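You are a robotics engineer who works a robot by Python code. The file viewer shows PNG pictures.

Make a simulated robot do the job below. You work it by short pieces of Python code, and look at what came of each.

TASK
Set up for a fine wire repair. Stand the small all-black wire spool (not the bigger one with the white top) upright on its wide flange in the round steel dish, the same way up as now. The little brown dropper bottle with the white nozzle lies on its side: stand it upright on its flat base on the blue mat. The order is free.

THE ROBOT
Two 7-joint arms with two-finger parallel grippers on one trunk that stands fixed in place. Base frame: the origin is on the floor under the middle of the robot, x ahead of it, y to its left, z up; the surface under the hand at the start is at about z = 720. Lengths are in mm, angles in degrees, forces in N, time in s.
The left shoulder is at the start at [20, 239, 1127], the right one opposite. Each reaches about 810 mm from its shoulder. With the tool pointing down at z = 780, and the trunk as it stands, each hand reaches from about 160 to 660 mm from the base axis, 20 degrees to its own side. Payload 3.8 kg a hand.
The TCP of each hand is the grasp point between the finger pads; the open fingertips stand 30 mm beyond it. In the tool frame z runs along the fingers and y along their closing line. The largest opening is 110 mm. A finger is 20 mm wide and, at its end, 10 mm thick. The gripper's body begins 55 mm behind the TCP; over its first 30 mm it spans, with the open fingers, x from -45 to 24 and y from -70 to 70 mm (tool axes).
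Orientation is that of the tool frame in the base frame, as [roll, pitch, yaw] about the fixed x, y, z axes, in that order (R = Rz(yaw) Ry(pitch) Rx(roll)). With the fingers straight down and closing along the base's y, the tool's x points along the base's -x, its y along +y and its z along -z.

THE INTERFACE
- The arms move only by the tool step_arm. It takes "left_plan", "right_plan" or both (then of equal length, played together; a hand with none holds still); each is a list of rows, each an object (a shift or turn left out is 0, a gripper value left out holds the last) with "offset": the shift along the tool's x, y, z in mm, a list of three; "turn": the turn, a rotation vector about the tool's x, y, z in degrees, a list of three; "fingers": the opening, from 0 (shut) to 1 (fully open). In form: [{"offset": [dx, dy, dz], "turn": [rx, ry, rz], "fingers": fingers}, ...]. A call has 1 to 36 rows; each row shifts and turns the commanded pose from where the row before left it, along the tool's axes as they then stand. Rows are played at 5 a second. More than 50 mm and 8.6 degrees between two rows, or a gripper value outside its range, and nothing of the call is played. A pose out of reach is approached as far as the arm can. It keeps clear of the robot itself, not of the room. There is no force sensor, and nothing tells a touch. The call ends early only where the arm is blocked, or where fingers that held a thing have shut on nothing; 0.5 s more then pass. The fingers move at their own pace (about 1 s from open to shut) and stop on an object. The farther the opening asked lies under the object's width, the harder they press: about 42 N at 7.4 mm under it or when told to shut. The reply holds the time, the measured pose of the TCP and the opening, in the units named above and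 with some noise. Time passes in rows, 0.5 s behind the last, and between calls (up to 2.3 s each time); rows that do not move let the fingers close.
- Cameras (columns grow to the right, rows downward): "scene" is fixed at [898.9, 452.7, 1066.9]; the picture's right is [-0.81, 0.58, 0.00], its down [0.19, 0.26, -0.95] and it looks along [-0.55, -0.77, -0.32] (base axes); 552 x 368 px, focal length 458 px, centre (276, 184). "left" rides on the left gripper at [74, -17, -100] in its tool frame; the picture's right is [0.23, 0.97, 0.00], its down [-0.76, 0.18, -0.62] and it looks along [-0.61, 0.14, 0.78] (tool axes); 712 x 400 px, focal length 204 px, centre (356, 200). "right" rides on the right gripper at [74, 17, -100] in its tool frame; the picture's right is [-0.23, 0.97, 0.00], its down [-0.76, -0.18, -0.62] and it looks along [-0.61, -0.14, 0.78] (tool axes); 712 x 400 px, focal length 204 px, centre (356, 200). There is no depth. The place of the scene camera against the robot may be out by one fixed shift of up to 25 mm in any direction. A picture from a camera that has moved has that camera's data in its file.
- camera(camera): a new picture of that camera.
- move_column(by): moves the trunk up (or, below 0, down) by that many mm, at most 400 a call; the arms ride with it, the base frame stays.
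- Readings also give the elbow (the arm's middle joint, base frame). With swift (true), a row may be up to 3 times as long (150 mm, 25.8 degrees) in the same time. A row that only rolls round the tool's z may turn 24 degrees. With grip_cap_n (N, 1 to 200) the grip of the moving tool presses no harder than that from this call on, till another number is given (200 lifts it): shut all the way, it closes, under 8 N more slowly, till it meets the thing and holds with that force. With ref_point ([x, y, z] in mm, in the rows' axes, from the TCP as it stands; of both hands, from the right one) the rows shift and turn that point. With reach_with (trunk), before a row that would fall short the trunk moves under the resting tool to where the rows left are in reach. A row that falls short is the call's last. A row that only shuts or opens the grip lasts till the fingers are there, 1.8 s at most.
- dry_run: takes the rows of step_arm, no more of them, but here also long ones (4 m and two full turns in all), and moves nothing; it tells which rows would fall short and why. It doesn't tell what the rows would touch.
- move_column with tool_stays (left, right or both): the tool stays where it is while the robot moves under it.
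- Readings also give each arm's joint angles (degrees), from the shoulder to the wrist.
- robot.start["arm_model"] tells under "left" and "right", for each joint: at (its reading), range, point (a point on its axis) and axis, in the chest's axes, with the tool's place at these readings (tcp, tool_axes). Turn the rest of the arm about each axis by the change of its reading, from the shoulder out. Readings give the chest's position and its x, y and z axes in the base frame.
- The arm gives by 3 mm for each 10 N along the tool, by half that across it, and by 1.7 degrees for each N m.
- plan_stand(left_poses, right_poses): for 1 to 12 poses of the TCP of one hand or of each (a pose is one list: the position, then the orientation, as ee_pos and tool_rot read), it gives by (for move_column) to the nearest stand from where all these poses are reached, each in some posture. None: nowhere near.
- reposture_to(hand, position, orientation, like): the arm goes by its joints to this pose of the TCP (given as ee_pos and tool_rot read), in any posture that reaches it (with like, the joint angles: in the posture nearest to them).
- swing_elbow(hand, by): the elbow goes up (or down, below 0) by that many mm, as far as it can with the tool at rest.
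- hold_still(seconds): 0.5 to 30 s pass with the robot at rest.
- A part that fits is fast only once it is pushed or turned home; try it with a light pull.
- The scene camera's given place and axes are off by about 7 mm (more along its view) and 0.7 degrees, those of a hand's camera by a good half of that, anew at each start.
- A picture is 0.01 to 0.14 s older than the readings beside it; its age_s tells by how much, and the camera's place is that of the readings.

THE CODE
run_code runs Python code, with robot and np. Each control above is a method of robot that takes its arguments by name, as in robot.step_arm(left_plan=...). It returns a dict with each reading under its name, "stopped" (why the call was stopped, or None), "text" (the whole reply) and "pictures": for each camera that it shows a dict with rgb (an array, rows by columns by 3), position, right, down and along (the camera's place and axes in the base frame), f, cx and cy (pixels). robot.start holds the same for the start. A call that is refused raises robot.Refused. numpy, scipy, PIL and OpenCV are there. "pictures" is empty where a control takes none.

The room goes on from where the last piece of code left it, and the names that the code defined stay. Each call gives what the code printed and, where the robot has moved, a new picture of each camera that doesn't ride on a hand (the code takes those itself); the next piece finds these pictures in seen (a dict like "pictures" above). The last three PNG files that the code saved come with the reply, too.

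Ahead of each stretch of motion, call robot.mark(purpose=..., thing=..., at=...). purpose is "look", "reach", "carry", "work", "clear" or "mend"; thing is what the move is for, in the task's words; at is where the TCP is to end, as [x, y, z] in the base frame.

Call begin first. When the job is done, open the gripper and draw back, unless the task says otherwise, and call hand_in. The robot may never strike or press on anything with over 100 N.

Request:
begin()

```text
The code runs in /workdir/runs/start0.
t: 0.0
left_ee_pos: [487.1, -12.5, 1046.8]
left_tool_rot: [180.0, -0.1, -179.9]
left_grip_width: 109.9
left_joint angles: [94.5, 4.9, -75.8, 70.3, -90.7, 105.3, -114.1]
left_elbow: [341.5, 236.3, 1160.2]
right_ee_pos: [316.2, -370.6, 1026.2]
right_tool_rot: [-179.9, 0.0, 180.0]
right_grip_width: 109.9
right_joint angles: [51.1, 75.1, -27.7, 125.9, 96.8, -115.2, 47.1]
right_elbow: [112.5, -547.1, 1089.3]
trunk travel left (down, up): [-223.0, 347.0]
chest position: [1.0, -0.2, 1126.0]
chest axes: [[1.0, 0.0, 0.0], [0.0, 1.0, 0.0], [0.0, 0.0, 1.0]]
at 0 s; pictures: scene
```

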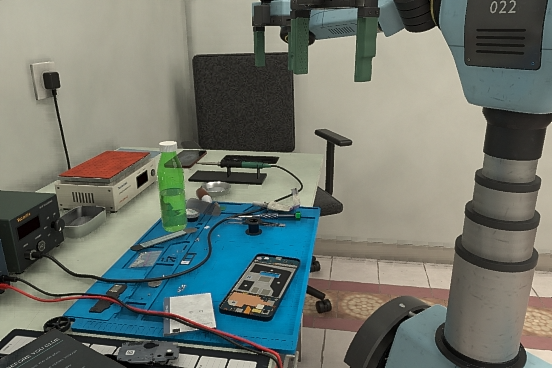

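```python
from PIL import Image
import json
print({k:(v if k not in('pictures',) else list(v.keys())) for k,v in robot.start.items()})
P={}
for c in ['scene','left','right']:
    r=robot.camera(camera=c)
    p=r['pictures'][c]; P[c]=p
    print(c,{k:v for k,v in p.items() if k!='rgb'})
    im=Image.fromarray(p['rgb']); im=im.resize((im.width*2,im.height*2),Image.LANCZOS); im.save(f'{c}0.png')
```

```text
{'stopped': None, 'text': 't: 0.0\nleft_ee_pos: [487.1, -12.5, 1046.8]\nleft_tool_rot: [180.0, -0.1, -179.9]\nleft_grip_width: 109.9\nleft_joint angles: [94.5, 4.9, -75.8, 70.3, -90.7, 105.3, -114.1]\nleft_elbow: [341.5, 236.3, 1160.2]\nright_ee_pos: [316.2, -370.6, 1026.2]\nright_tool_rot: [-179.9, 0.0, 180.0]\nright_grip_width: 109.9\nright_joint angles: [51.1, 75.1, -27.7, 125.9, 96.8, -115.2, 47.1]\nright_elbow: [112.5, -547.1, 1089.3]\ntrunk travel left (down, up): [-223.0, 347.0]\nchest position: [1.0, -0.2, 1126.0]\nchest axes: [[1.0, 0.0, 0.0], [0.0, 1.0, 0.0], [0.0, 0.0, 1.0]]', 't': 0.0, 'left_ee_pos': [487.1, -12.5, 1046.8], 'left_tool_rot': [180.0, -0.1, -179.9], 'left_grip_width': 109.9, 'left_joint angles': [94.5, 4.9, -75.8, 70.3, -90.7, 105.3, -114.1], 'left_elbow': [341.5, 236.3, 1160.2], 'right_ee_pos': [316.2, -370.6, 1026.2], 'right_tool_rot': [-179.9, 0.0, 180.0], 'right_grip_width': 109.9, 'right_joint angles': [51.1, 75.1, -27.7, 125.9, 96.8, -115.2, 47.1], 'right_elbow': [112.5, -547.1, 1089.3], 'trunk travel left (down, up)': [-223.0, 347.0], 'chest position': [1.0, -0.2, 1126.0], 'chest axes': [[1.0, 0.0, 0.0], [0.0, 1.0, 0.0], [0.0, 0.0, 1.0]], 'pictures': ['scene', 'right', 'left'], 'arm_model': {'left': {'at': [94.47, 4.86, -75.75, 70.29, -90.7, 105.26, -114.11], 'range': [[-66.0, 170.0], [-23.0, 147.0], [-147.0, 147.0], [2.0, 144.0], [-164.0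, 164.0], [-115.0, 115.0], [-172.0, 172.0]], 'point': [[20.0, 169.8, 0.0], [20.0, 238.8, 0.0], [116.1, 247.0, 7.5], [342.1, 237.5, 32.5], [406.7, 165.7, 57.2], [486.4, -12.5, 110.5], [486.4, -12.5, 55.5]], 'axis': [[0.0, -1.0, 0.0], [-0.078, 0.0, 0.997], [-0.9934, -0.0847, -0.0777], [0.0964, -0.2453, -0.9647], [-0.394, 0.8806, -0.2632], [0.9128, 0.4084, 0.0], [0.0, 0.0, 1.0]], 'slides': [False, False, False, False, False, False, False], 'tcp': [486.4, -12.5, -79.5], 'tool_axes': [[-1.0, 0.0, 0.0], [0.0, 1.0, 0.0], [0.0, 0.0, -1.0]]}, 'right': {'at': [51.09, 75.09, -27.65, 125.89, 96.83, -115.17, 47.08], 'range': [[-66.0, 170.0], [-23.0, 147.0], [-147.0, 147.0], [2.0, 144.0], [-164.0, 164.0], [-115.0, 115.0], [-172.0, 172.0]], 'point': [[20.0, -169.8, 0.0], [20.0, -238.8, 0.0], [39.4, -332.3, -15.6], [111.3, -546.8, -40.1], [190.5, -504.7, 3.6], [315.2, -370.5, 89.6], [315.2, -370.6, 34.6]], 'axis': [[0.0, -1.0, 0.0], [-0.6281, 0.0, -0.7781], [0.2003, -0.9663, -0.1617], [-0.3745, -0.228, 0.8988], [0.6161, 0.6632, 0.425], [0.7325, -0.6807, 0.0003], [0.0, -0.0004, -1.0]], 'slides': [False, False, False, False, False, False, False], 'tcp': [315.2, -370.6, -100.4], 'tool_axes': [[-1.0, -0.0004, 0.0], [-0.0004, 1.0, -0.0004], [0.0, -0.0004, -1.0]]}}}
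scene {'position': array([ 898.9,  452.7, 1066.9]), 'right': array([-0.8125,  0.583 ,  0.    ]), 'down': array([ 0.1894,  0.264 , -0.9457]), 'along': array([-0.5514, -0.7684, -0.3249]), 'f': 458.4, 'cx': 276.0, 'cy': 184.0, 'age_s': 0.053}
left {'position': array([ 415. ,  -29.1, 1147.7]), 'right': array([-2.270e-01,  9.738e-01,  1.000e-04]), 'down': array([0.7616, 0.1775, 0.6232]), 'along': array([ 0.6069,  0.1416, -0.782 ]), 'f': 203.5, 'cx': 356.0, 'cy': 200.0, 'age_s': 0.04}
right {'position': array([ 241.8, -355. , 1127.8]), 'right': array([2.264e-01, 9.740e-01, 7.000e-04]), 'down': array([ 0.7609, -0.1772,  0.6242]), 'along': array([ 0.608 , -0.1408, -0.7813]), 'f': 203.5, 'cx': 356.0, 'cy': 200.0, 'age_s': 0.023}
at 0 s; pictures: scene0.png, left0.png, right0.png
```

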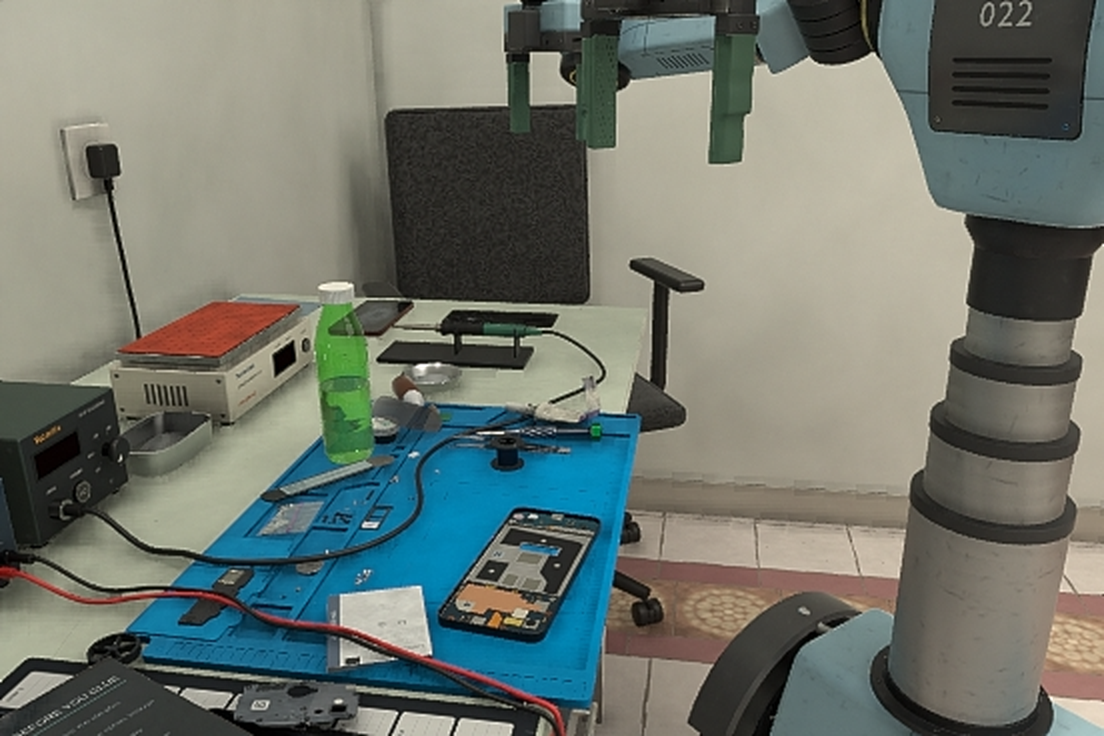

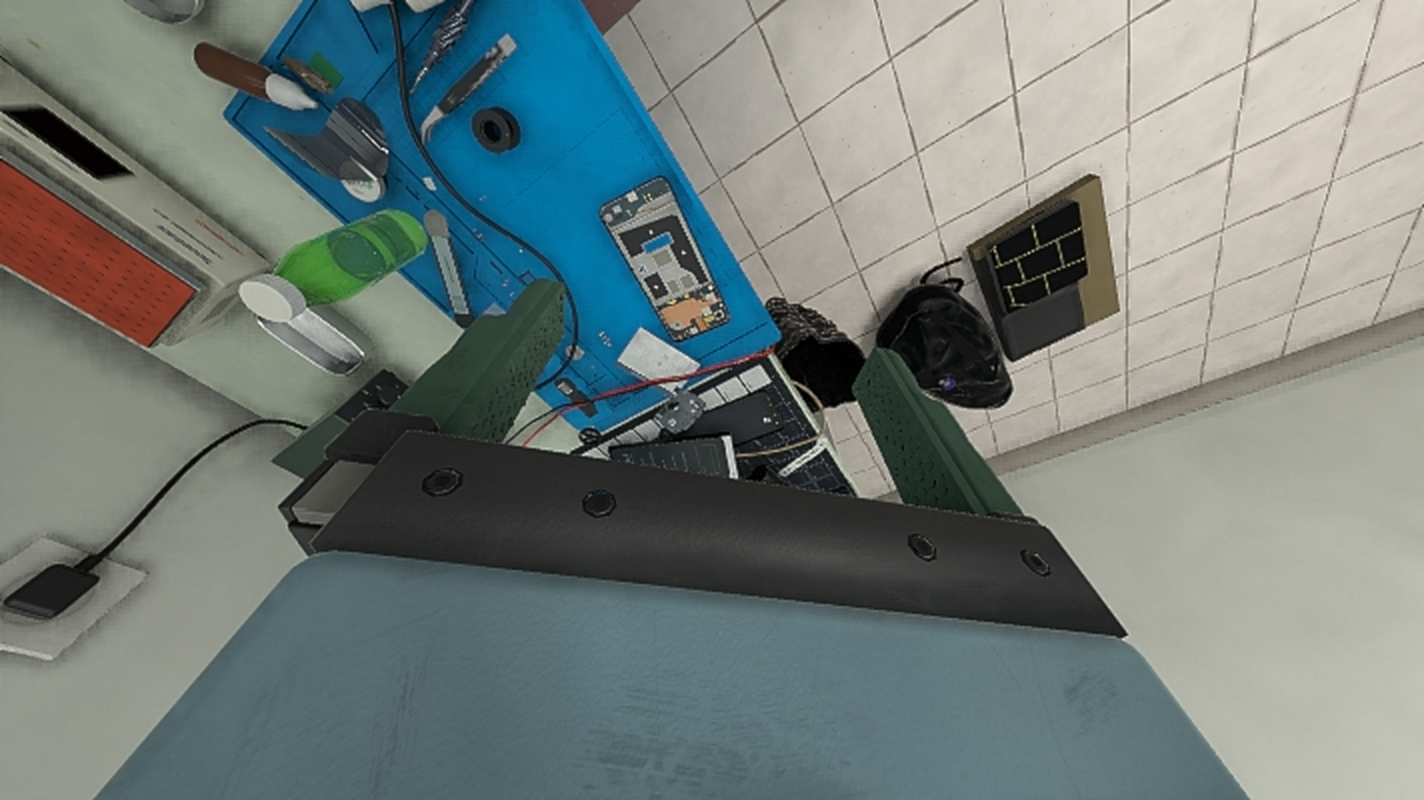

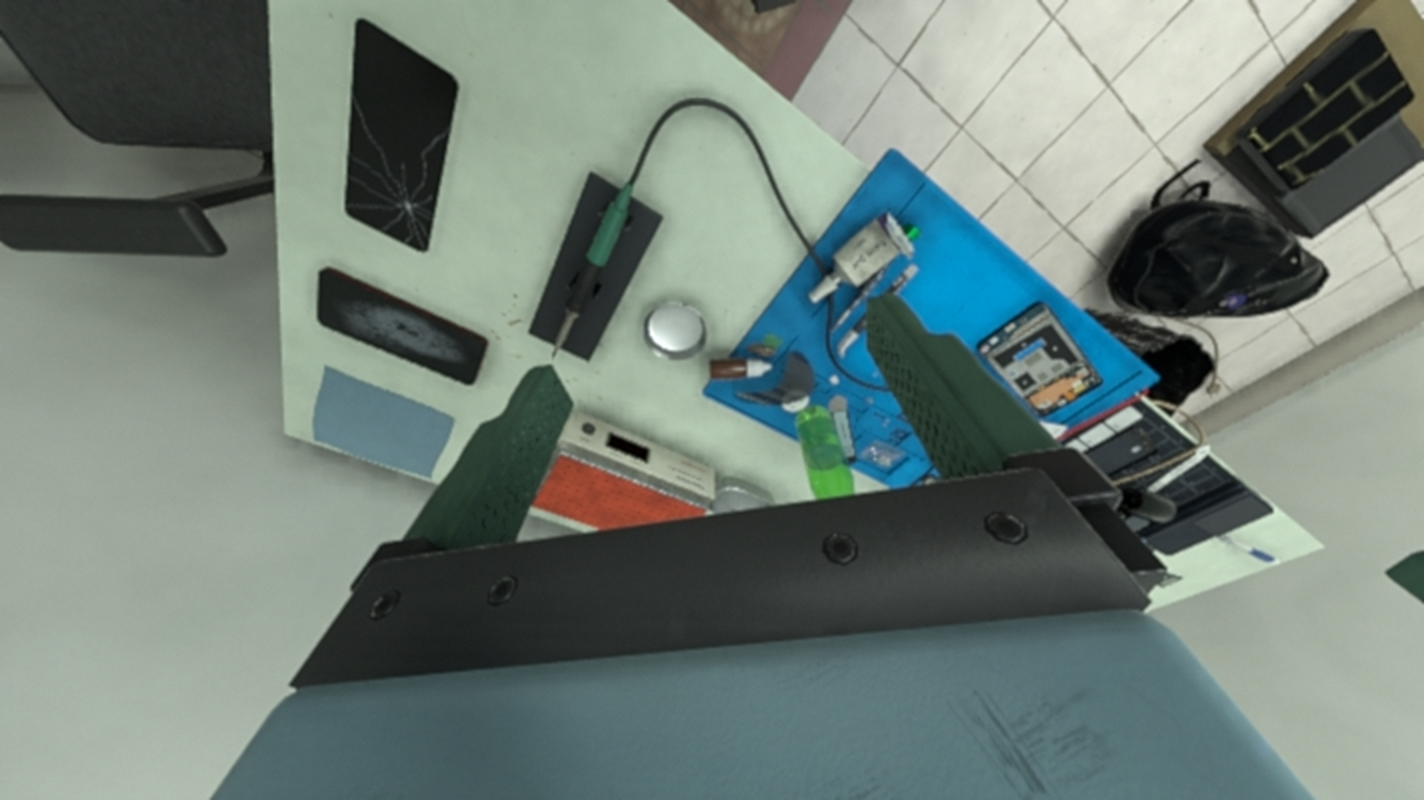

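```python
from PIL import ImageDraw
import cv2
from scipy.spatial.transform import Rotation as Rot
def ray(p,u,v):
    d=np.array(p['along'])+np.array(p['right'])*(u-p['cx'])/p['f']+np.array(p['down'])*(v-p['cy'])/p['f']
    return np.array(p['position'],float),d/np.linalg.norm(d)
def onz(p,u,v,z):
    o,d=ray(p,u,v); return o+d*(z-o[2])/d[2]
def proj(p,X):
    d=np.array(X,float)-np.array(p['position']); a=d@np.array(p['along'])
    return np.stack([p['cx']+p['f']*(d@np.array(p['right']))/a,p['cy']+p['f']*(d@np.array(p['down']))/a],-1)
def tri(*obs):
    A=np.zeros((3,3));b=np.zeros(3);R=[]
    for p,u,v in obs:
        o,d=ray(p,u,v);M=np.eye(3)-np.outer(d,d);A+=M;b+=M@o;R.append((o,M))
    X=np.linalg.solve(A,b)
    return X,[round(float(np.linalg.norm(M@(X-o))),1) for o,M in R]
def crop(p,u0,v0,u1,v1,s,name,pts=None,step=10,gamma=1):
    a=p['rgb']
    if gamma!=1: a=(255*(a/255.)**gamma).astype(np.uint8)
    im=Image.fromarray(a).crop((u0,v0,u1,v1)).resize(((u1-u0)*s,(v1-v0)*s),Image.BICUBIC)
    d=ImageDraw.Draw(im)
    for u in range((u0//step+1)*step,u1,step):
        x=(u-u0)*s; d.line([x,0,x,6],fill='yellow'); d.text((x-8,8),str(u),fill='yellow')
    for v in range((v0//step+1)*step,v1,step):
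        y=(v-v0)*s; d.line([0,y,6,y],fill='yellow'); d.text((8,y-5),str(v),fill='yellow')
    if pts is not None:
        for q in pts:
            x=(q[0]-u0)*s;y=(q[1]-v0)*s; d.ellipse([x-1.5,y-1.5,x+1.5,y+1.5],fill='red')
    im.save(name)
crop(P['scene'],150,160,320,260,7,'a.png',gamma=.8)
crop(P['left'],40,0,300,170,5,'b.png',gamma=.8)
crop(P['right'],300,110,480,250,7,'c.png',gamma=.8)
```

```text
at 0 s; pictures: a.png, b.png, c.png
```

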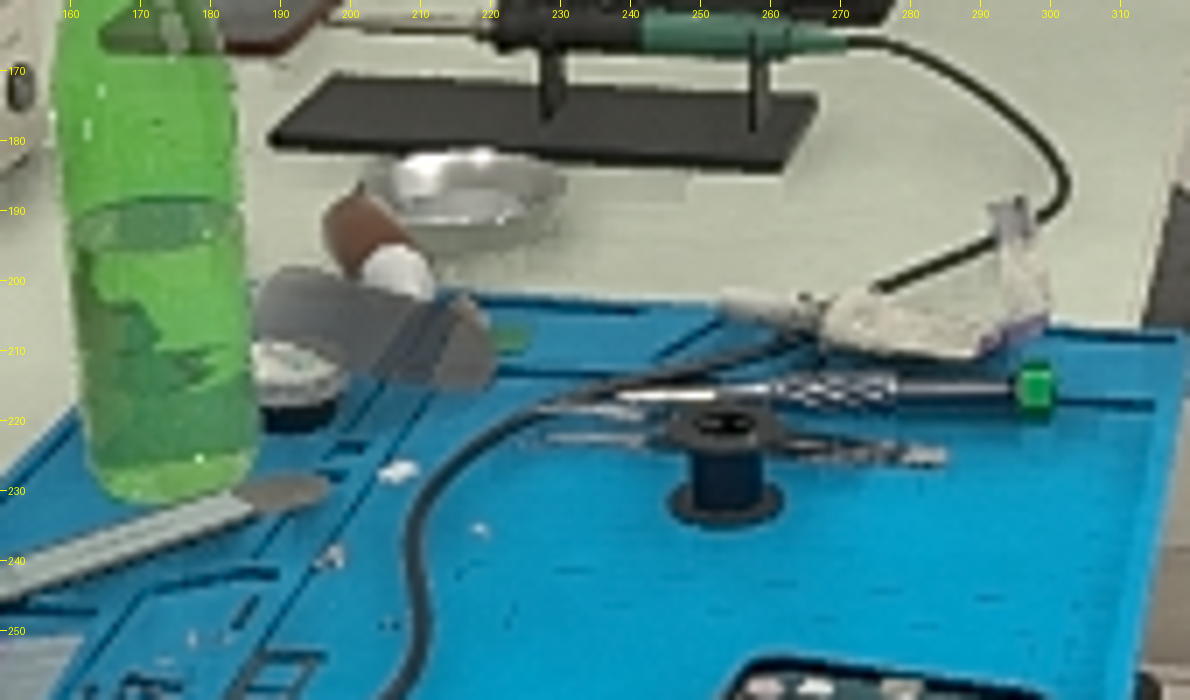

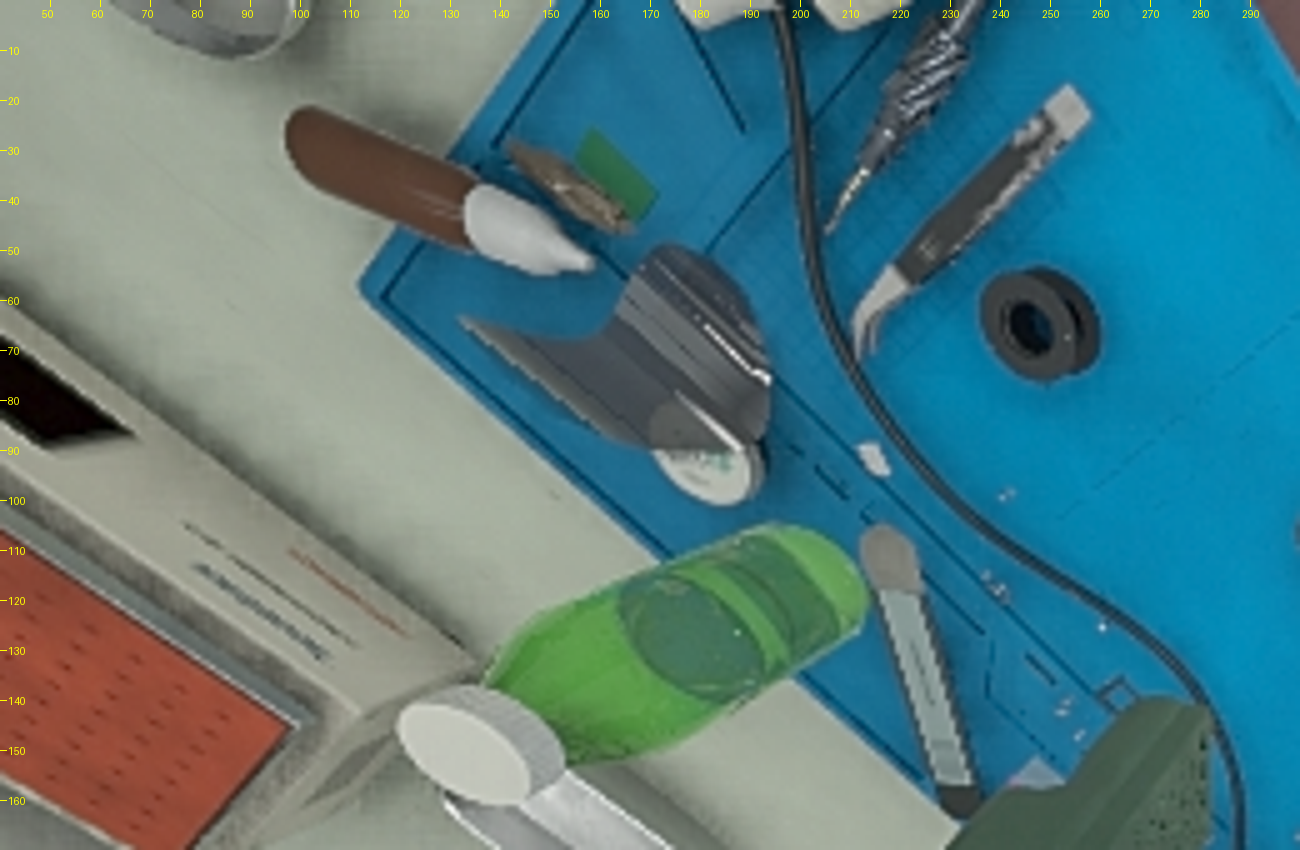

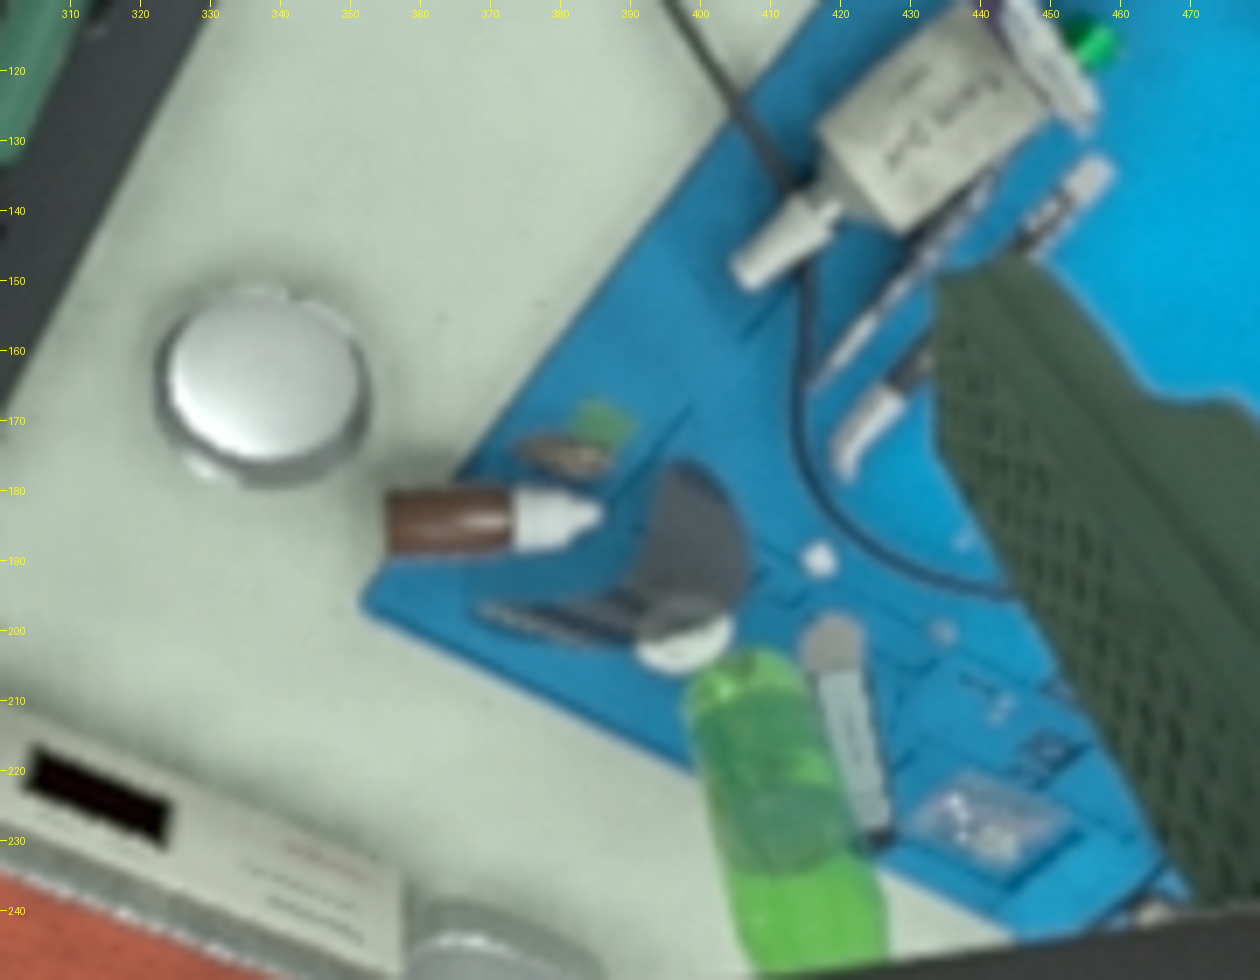

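```python
S,L,R=P['scene'],P['left'],P['right']
def s(x,y):return (S,150+x/7,160+y/7)
def l(x,y):return (L,40+x/5,y/5)
def r_(x,y):return (R,300+x/7,110+y/7)
np.set_printoptions(precision=1,suppress=True)
print('mat corner',tri(l(358,290),r_(360,606)))
print('nozzle tip',tri(l(593,263),r_(602,514)))
print('cap/body',tri(l(480,212),r_(513,520)))
print('base',tri(l(305,143),r_(388,522)), tri(l(305,143),r_(388,522),s(350,222)))
print('white bit',tri(l(874,459),r_(820,559)),tri(l(874,459),r_(820,559),s(398,471)))
print('tweezer end',tri(l(1070,108),r_(1093,173)),tri(l(1070,108),r_(1093,173),s(928,456)))
print('spool top',tri(l(1030,326),s(724,424)))
print('spool bot',tri(l(1052,320),s(726,502)))
print('knife end',tri(l(888,550),r_(833,643)),tri(l(888,550),r_(833,643),s(292,492)))
print('dish',tri(r_(263,386),s(464,187)))
print('green top',tri(l(465,753),(S,168,143)))
print('white spool',tri(l(705,455),r_(683,635),s(285,370)))
def ortho(p,x0,x1,y0,y1,z,sc,name):
    # image up = +x, left = +y
    xs=np.arange(x1,x0,-1/sc);ys=np.arange(y1,y0,-1/sc)
    X,Y=np.meshgrid(xs,ys,indexing='ij')
    uv=proj(p,np.stack([X,Y,np.full_like(X,z)],-1)).astype(np.float32)-.5
    im=Image.fromarray(cv2.remap(p['rgb'],uv[...,0],uv[...,1],cv2.INTER_CUBIC))
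    d=ImageDraw.Draw(im)
    st=50 if x1-x0>200 else 20
    for x in range((x0//st+1)*st,x1,st):
        d.text((2,(x1-x)*sc-5),str(x),fill='red')
        for y in range((y0//st+1)*st,y1,st):
            a,b=(y1-y)*sc,(x1-x)*sc; d.line([a-3,b,a+3,b],fill='red');d.line([a,b-3,a,b+3],fill='red')
    for y in range((y0//st+1)*st,y1,st): d.text(((y1-y)*sc-10,2),str(y),fill='red')
    im.save(name)
ortho(L,200,750,-450,250,722,1.8,'a.png');ortho(R,200,750,-550,150,722,1.8,'b.png')
```

```text
mat corner (array([ 539.6, -434.7,  722.8]), [3.6, 3.6])
nozzle tip (array([ 511. , -344.9,  734.3]), [4.4, 4.4])
cap/body (array([ 504.2, -373.6,  737.3]), [4.8, 4.8])
base (array([ 495.2, -414.2,  740.9]), [3.0, 3.0]) (array([ 493.1, -412.4,  734.3]), [3.8, 8.9, 12.0])
white bit (array([ 556.6, -273. ,  721. ]), [4.2, 4.2]) (array([ 553.3, -269.6,  716.7]), [2.4, 10.3, 12.3])
tweezer end (array([ 434.5, -191. ,  723.9]), [3.1, 3.1]) (array([ 433.3, -188. ,  717. ]), [3.8, 7.2, 8.5])
spool top (array([ 488.6, -198.2,  735.1]), [5.5, 5.5])
spool bot (array([ 488.6, -199.2,  712.8]), [6.3, 6.3])
knife end (array([ 588.6, -271.1,  727.8]), [5.5, 5.5]) (array([ 585.9, -267.6,  721.7]), [2.5, 12.3, 13.7])
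dish (array([ 439.4, -438.2,  724.8]), [10.5, 10.5])
green top (array([ 599.5, -298. ,  879.6]), [7.8, 7.8])
white spool (array([ 561.3, -320.8,  732.4]), [2.2, 12.0, 13.6])
at 0 s; pictures: a.png, b.png
```

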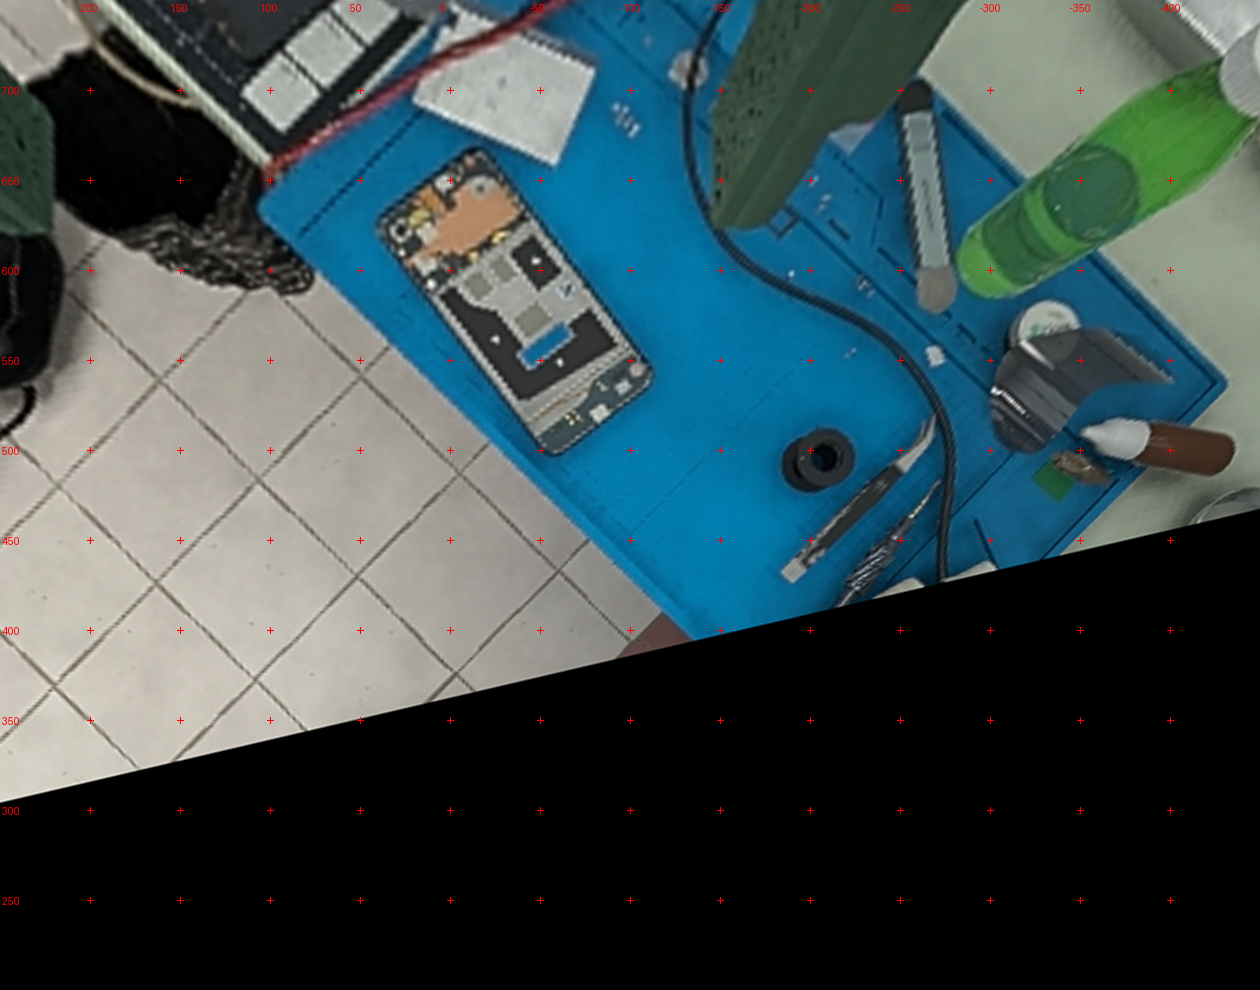

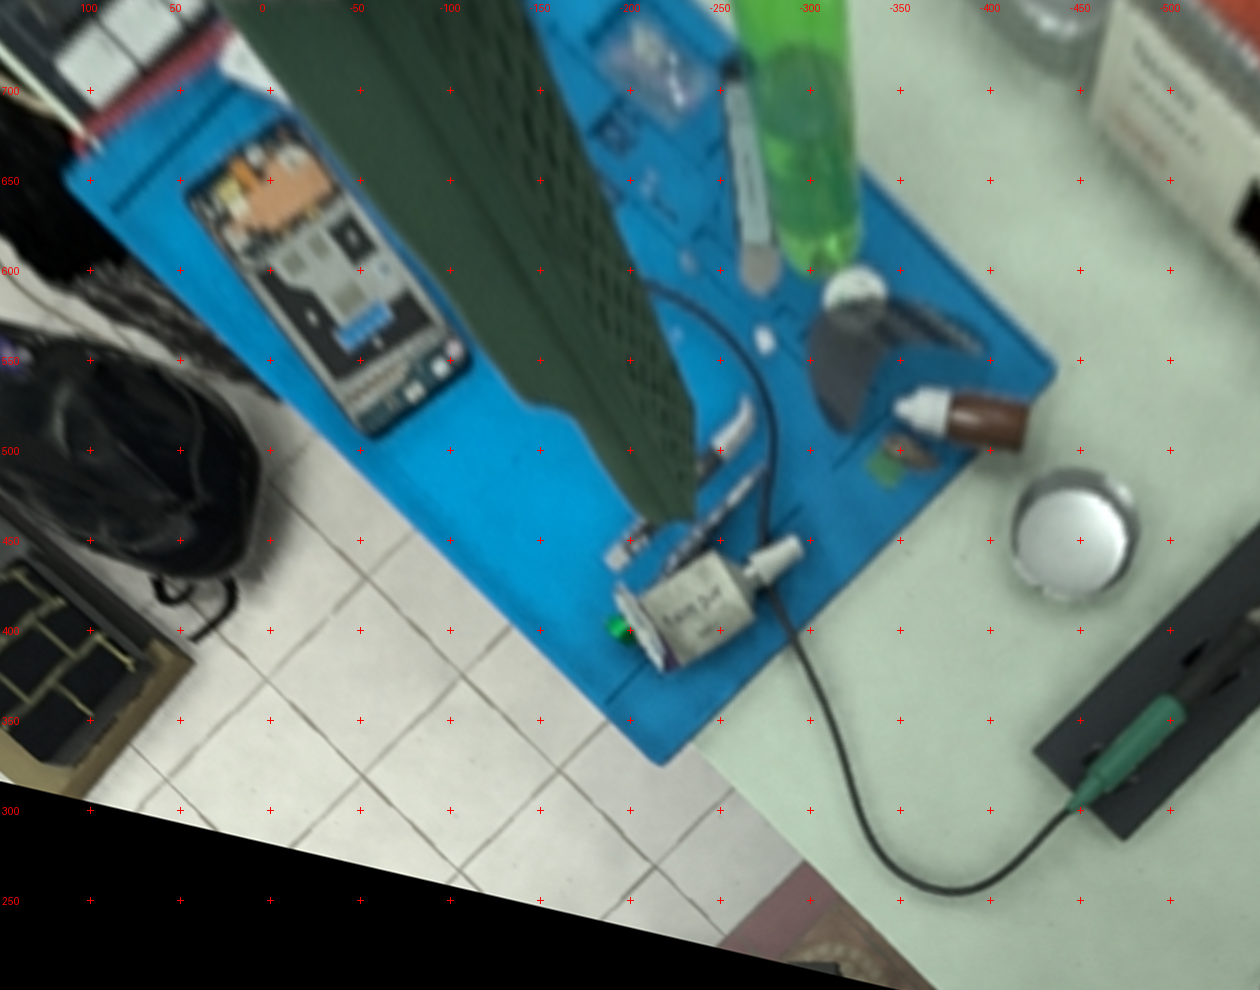

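```python
for i in range(4):
    r=robot.camera(camera='right'); p=r['pictures']['right']
    print(r.keys() if i==0 else '', r.get('right_ee_pos'),r.get('right_tool_rot'),p['position'],p['along']*1000)
print(r['text'])
def RM(rpy): return Rot.from_euler('xyz',rpy,degrees=True).as_matrix()
T0=np.array(robot.start['right_ee_pos']);R0=RM(robot.start['right_tool_rot'])
print(R0.T@(R['position']-T0), R0.T@R['right']*1000,R0.T@R['down']*1000,R0.T@R['along']*1000)
pts=[proj(R,T0+R0@np.array([x,sy*y,z])) for sy in(-1,1) for y in (55,65) for x in(-10,10) for z in(30,20,10,0,-10,-20)]
crop(R,190,130,560,300,4,'a.png',pts,gamma=.7)
TL=np.array(robot.start['left_ee_pos']);RL=RM(robot.start['left_tool_rot'])
pts=[proj(S,T+Q@np.array([x,sy*y,z])) for T,Q in((T0,R0),(TL,RL)) for sy in(-1,1) for y in (55,65) for x in(-10,10) for z in(30,)]
crop(S,230,0,420,100,7,'b.png',pts,gamma=.7)
pts=[proj(L,TL+RL@np.array([x,sy*y,z])) for sy in(-1,1) for y in (55,65) for x in(-10,10) for z in(30,20,10,0,-10,-20)]
crop(L,152,130,522,300,4,'c.png',pts,gamma=.7)
```

```text
dict_keys(['stopped', 'text', 'taken', 'pictures']) None None [ 241.8 -355.  1127.8] [ 608.  -140.8 -781.3]
 None None [ 241.8 -355.  1127.8] [ 608.  -140.8 -781.3]
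 None None [ 241.8 -355.  1127.8] [ 608.  -140.8 -781.3]
 None None [ 241.8 -355.  1127.8] [ 608.  -140.8 -781.3]
taken
[  74.4   15.4 -101.6] [-226.4  974.    -2.4] [-760.9 -178.3 -623.9] [-608.  -139.4  781.5]
at 0 s; pictures: a.png, b.png, c.png
```

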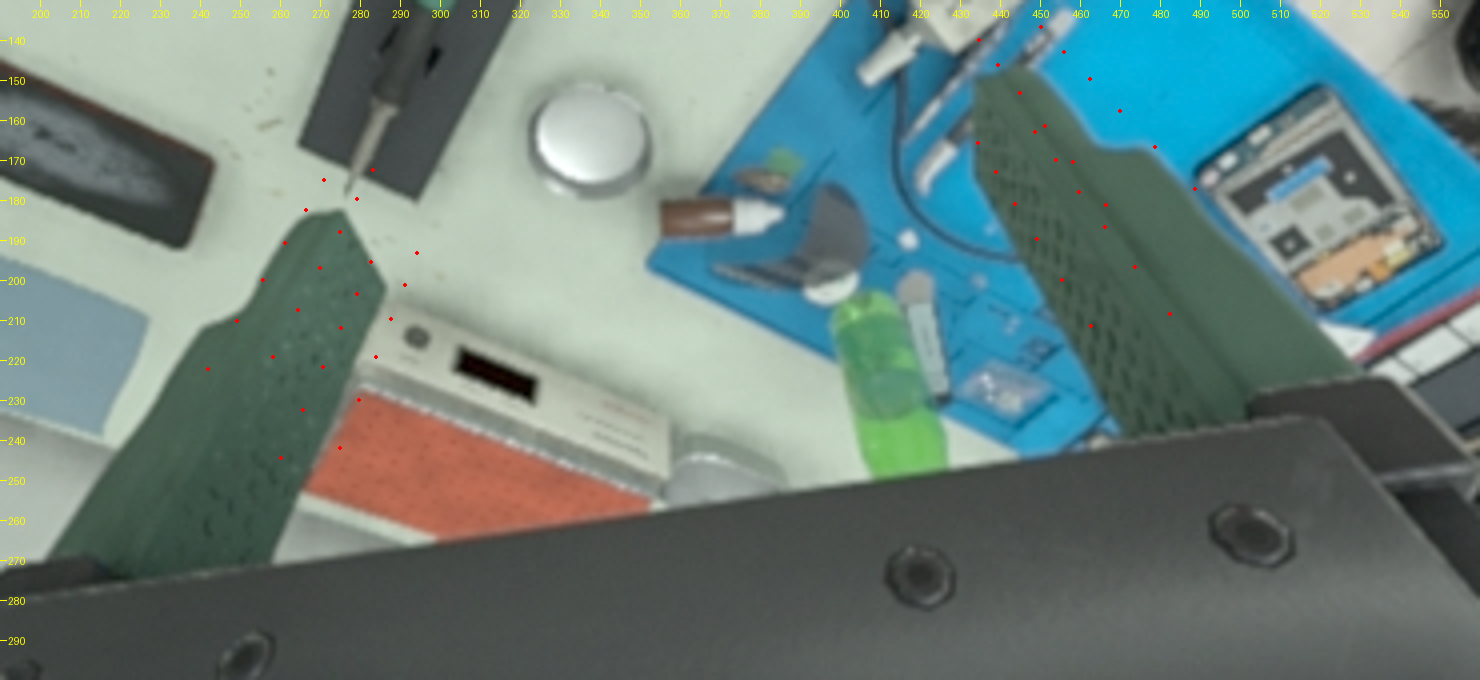

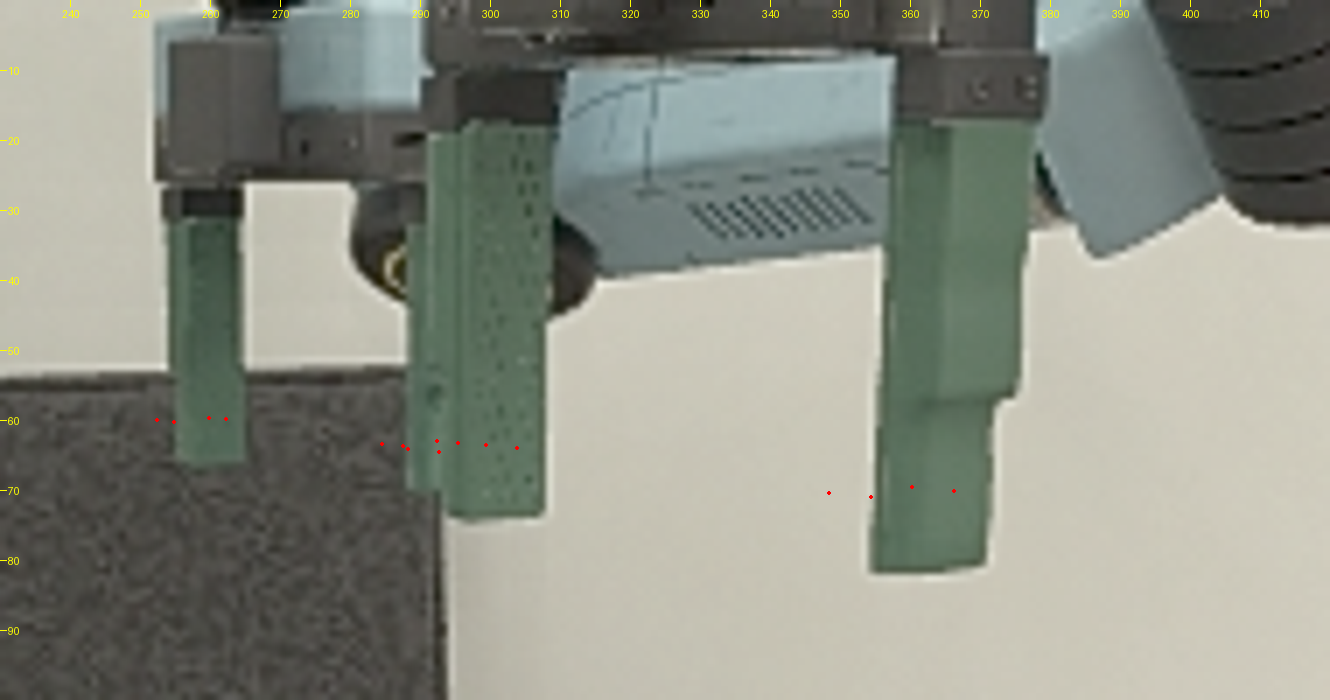

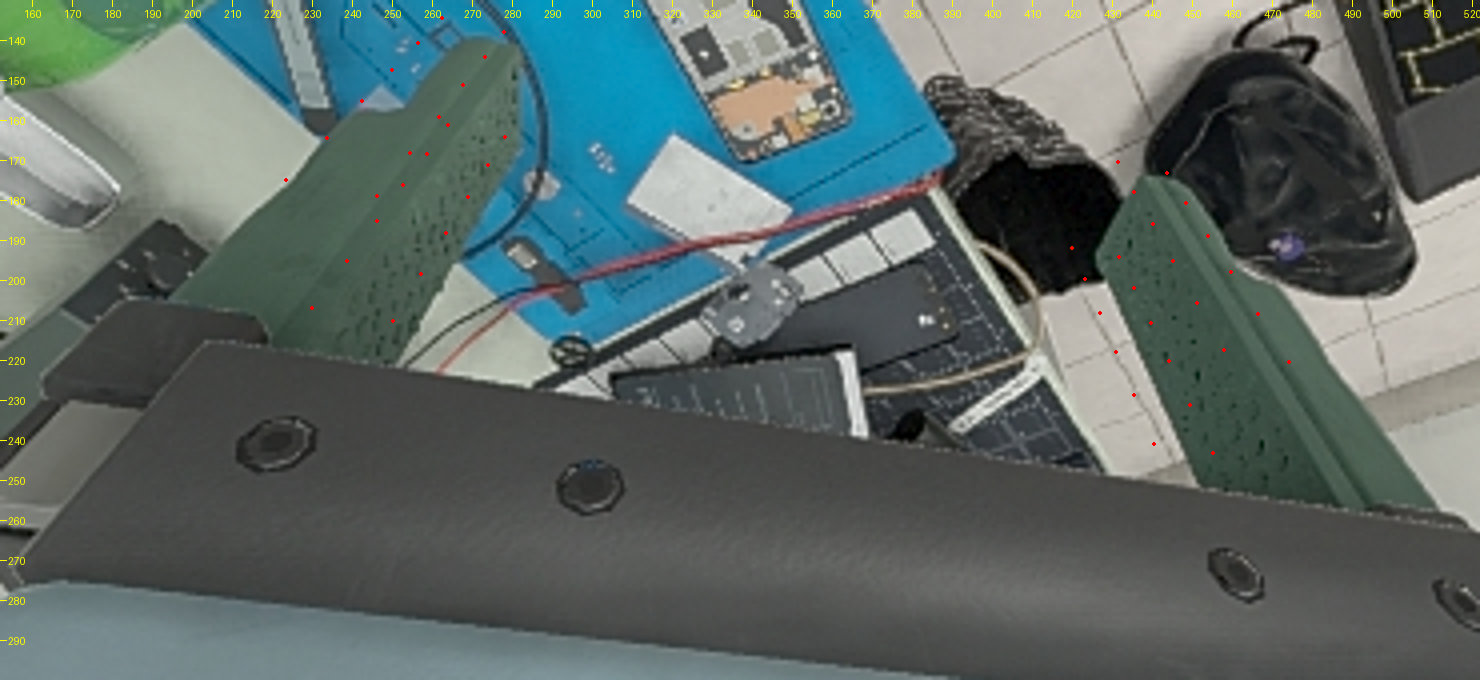

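```python
def shot(c,n=6):
    ps=[robot.camera(camera=c)['pictures'][c] for i in range(n)]
    p=dict(ps[-1]); p['rgb']=np.mean([q['rgb'] for q in ps],0).round().astype(np.uint8); return p
S,L,R=shot('scene'),shot('left'),shot('right')
crop(S,50,190,330,360,5,'a.png',gamma=.8)
crop(L,270,70,410,230,7,'b.png',gamma=.8)
crop(R,420,60,600,230,6,'c.png',gamma=.8)
```

```text
at 0 s; pictures: a.png, b.png, c.png
```

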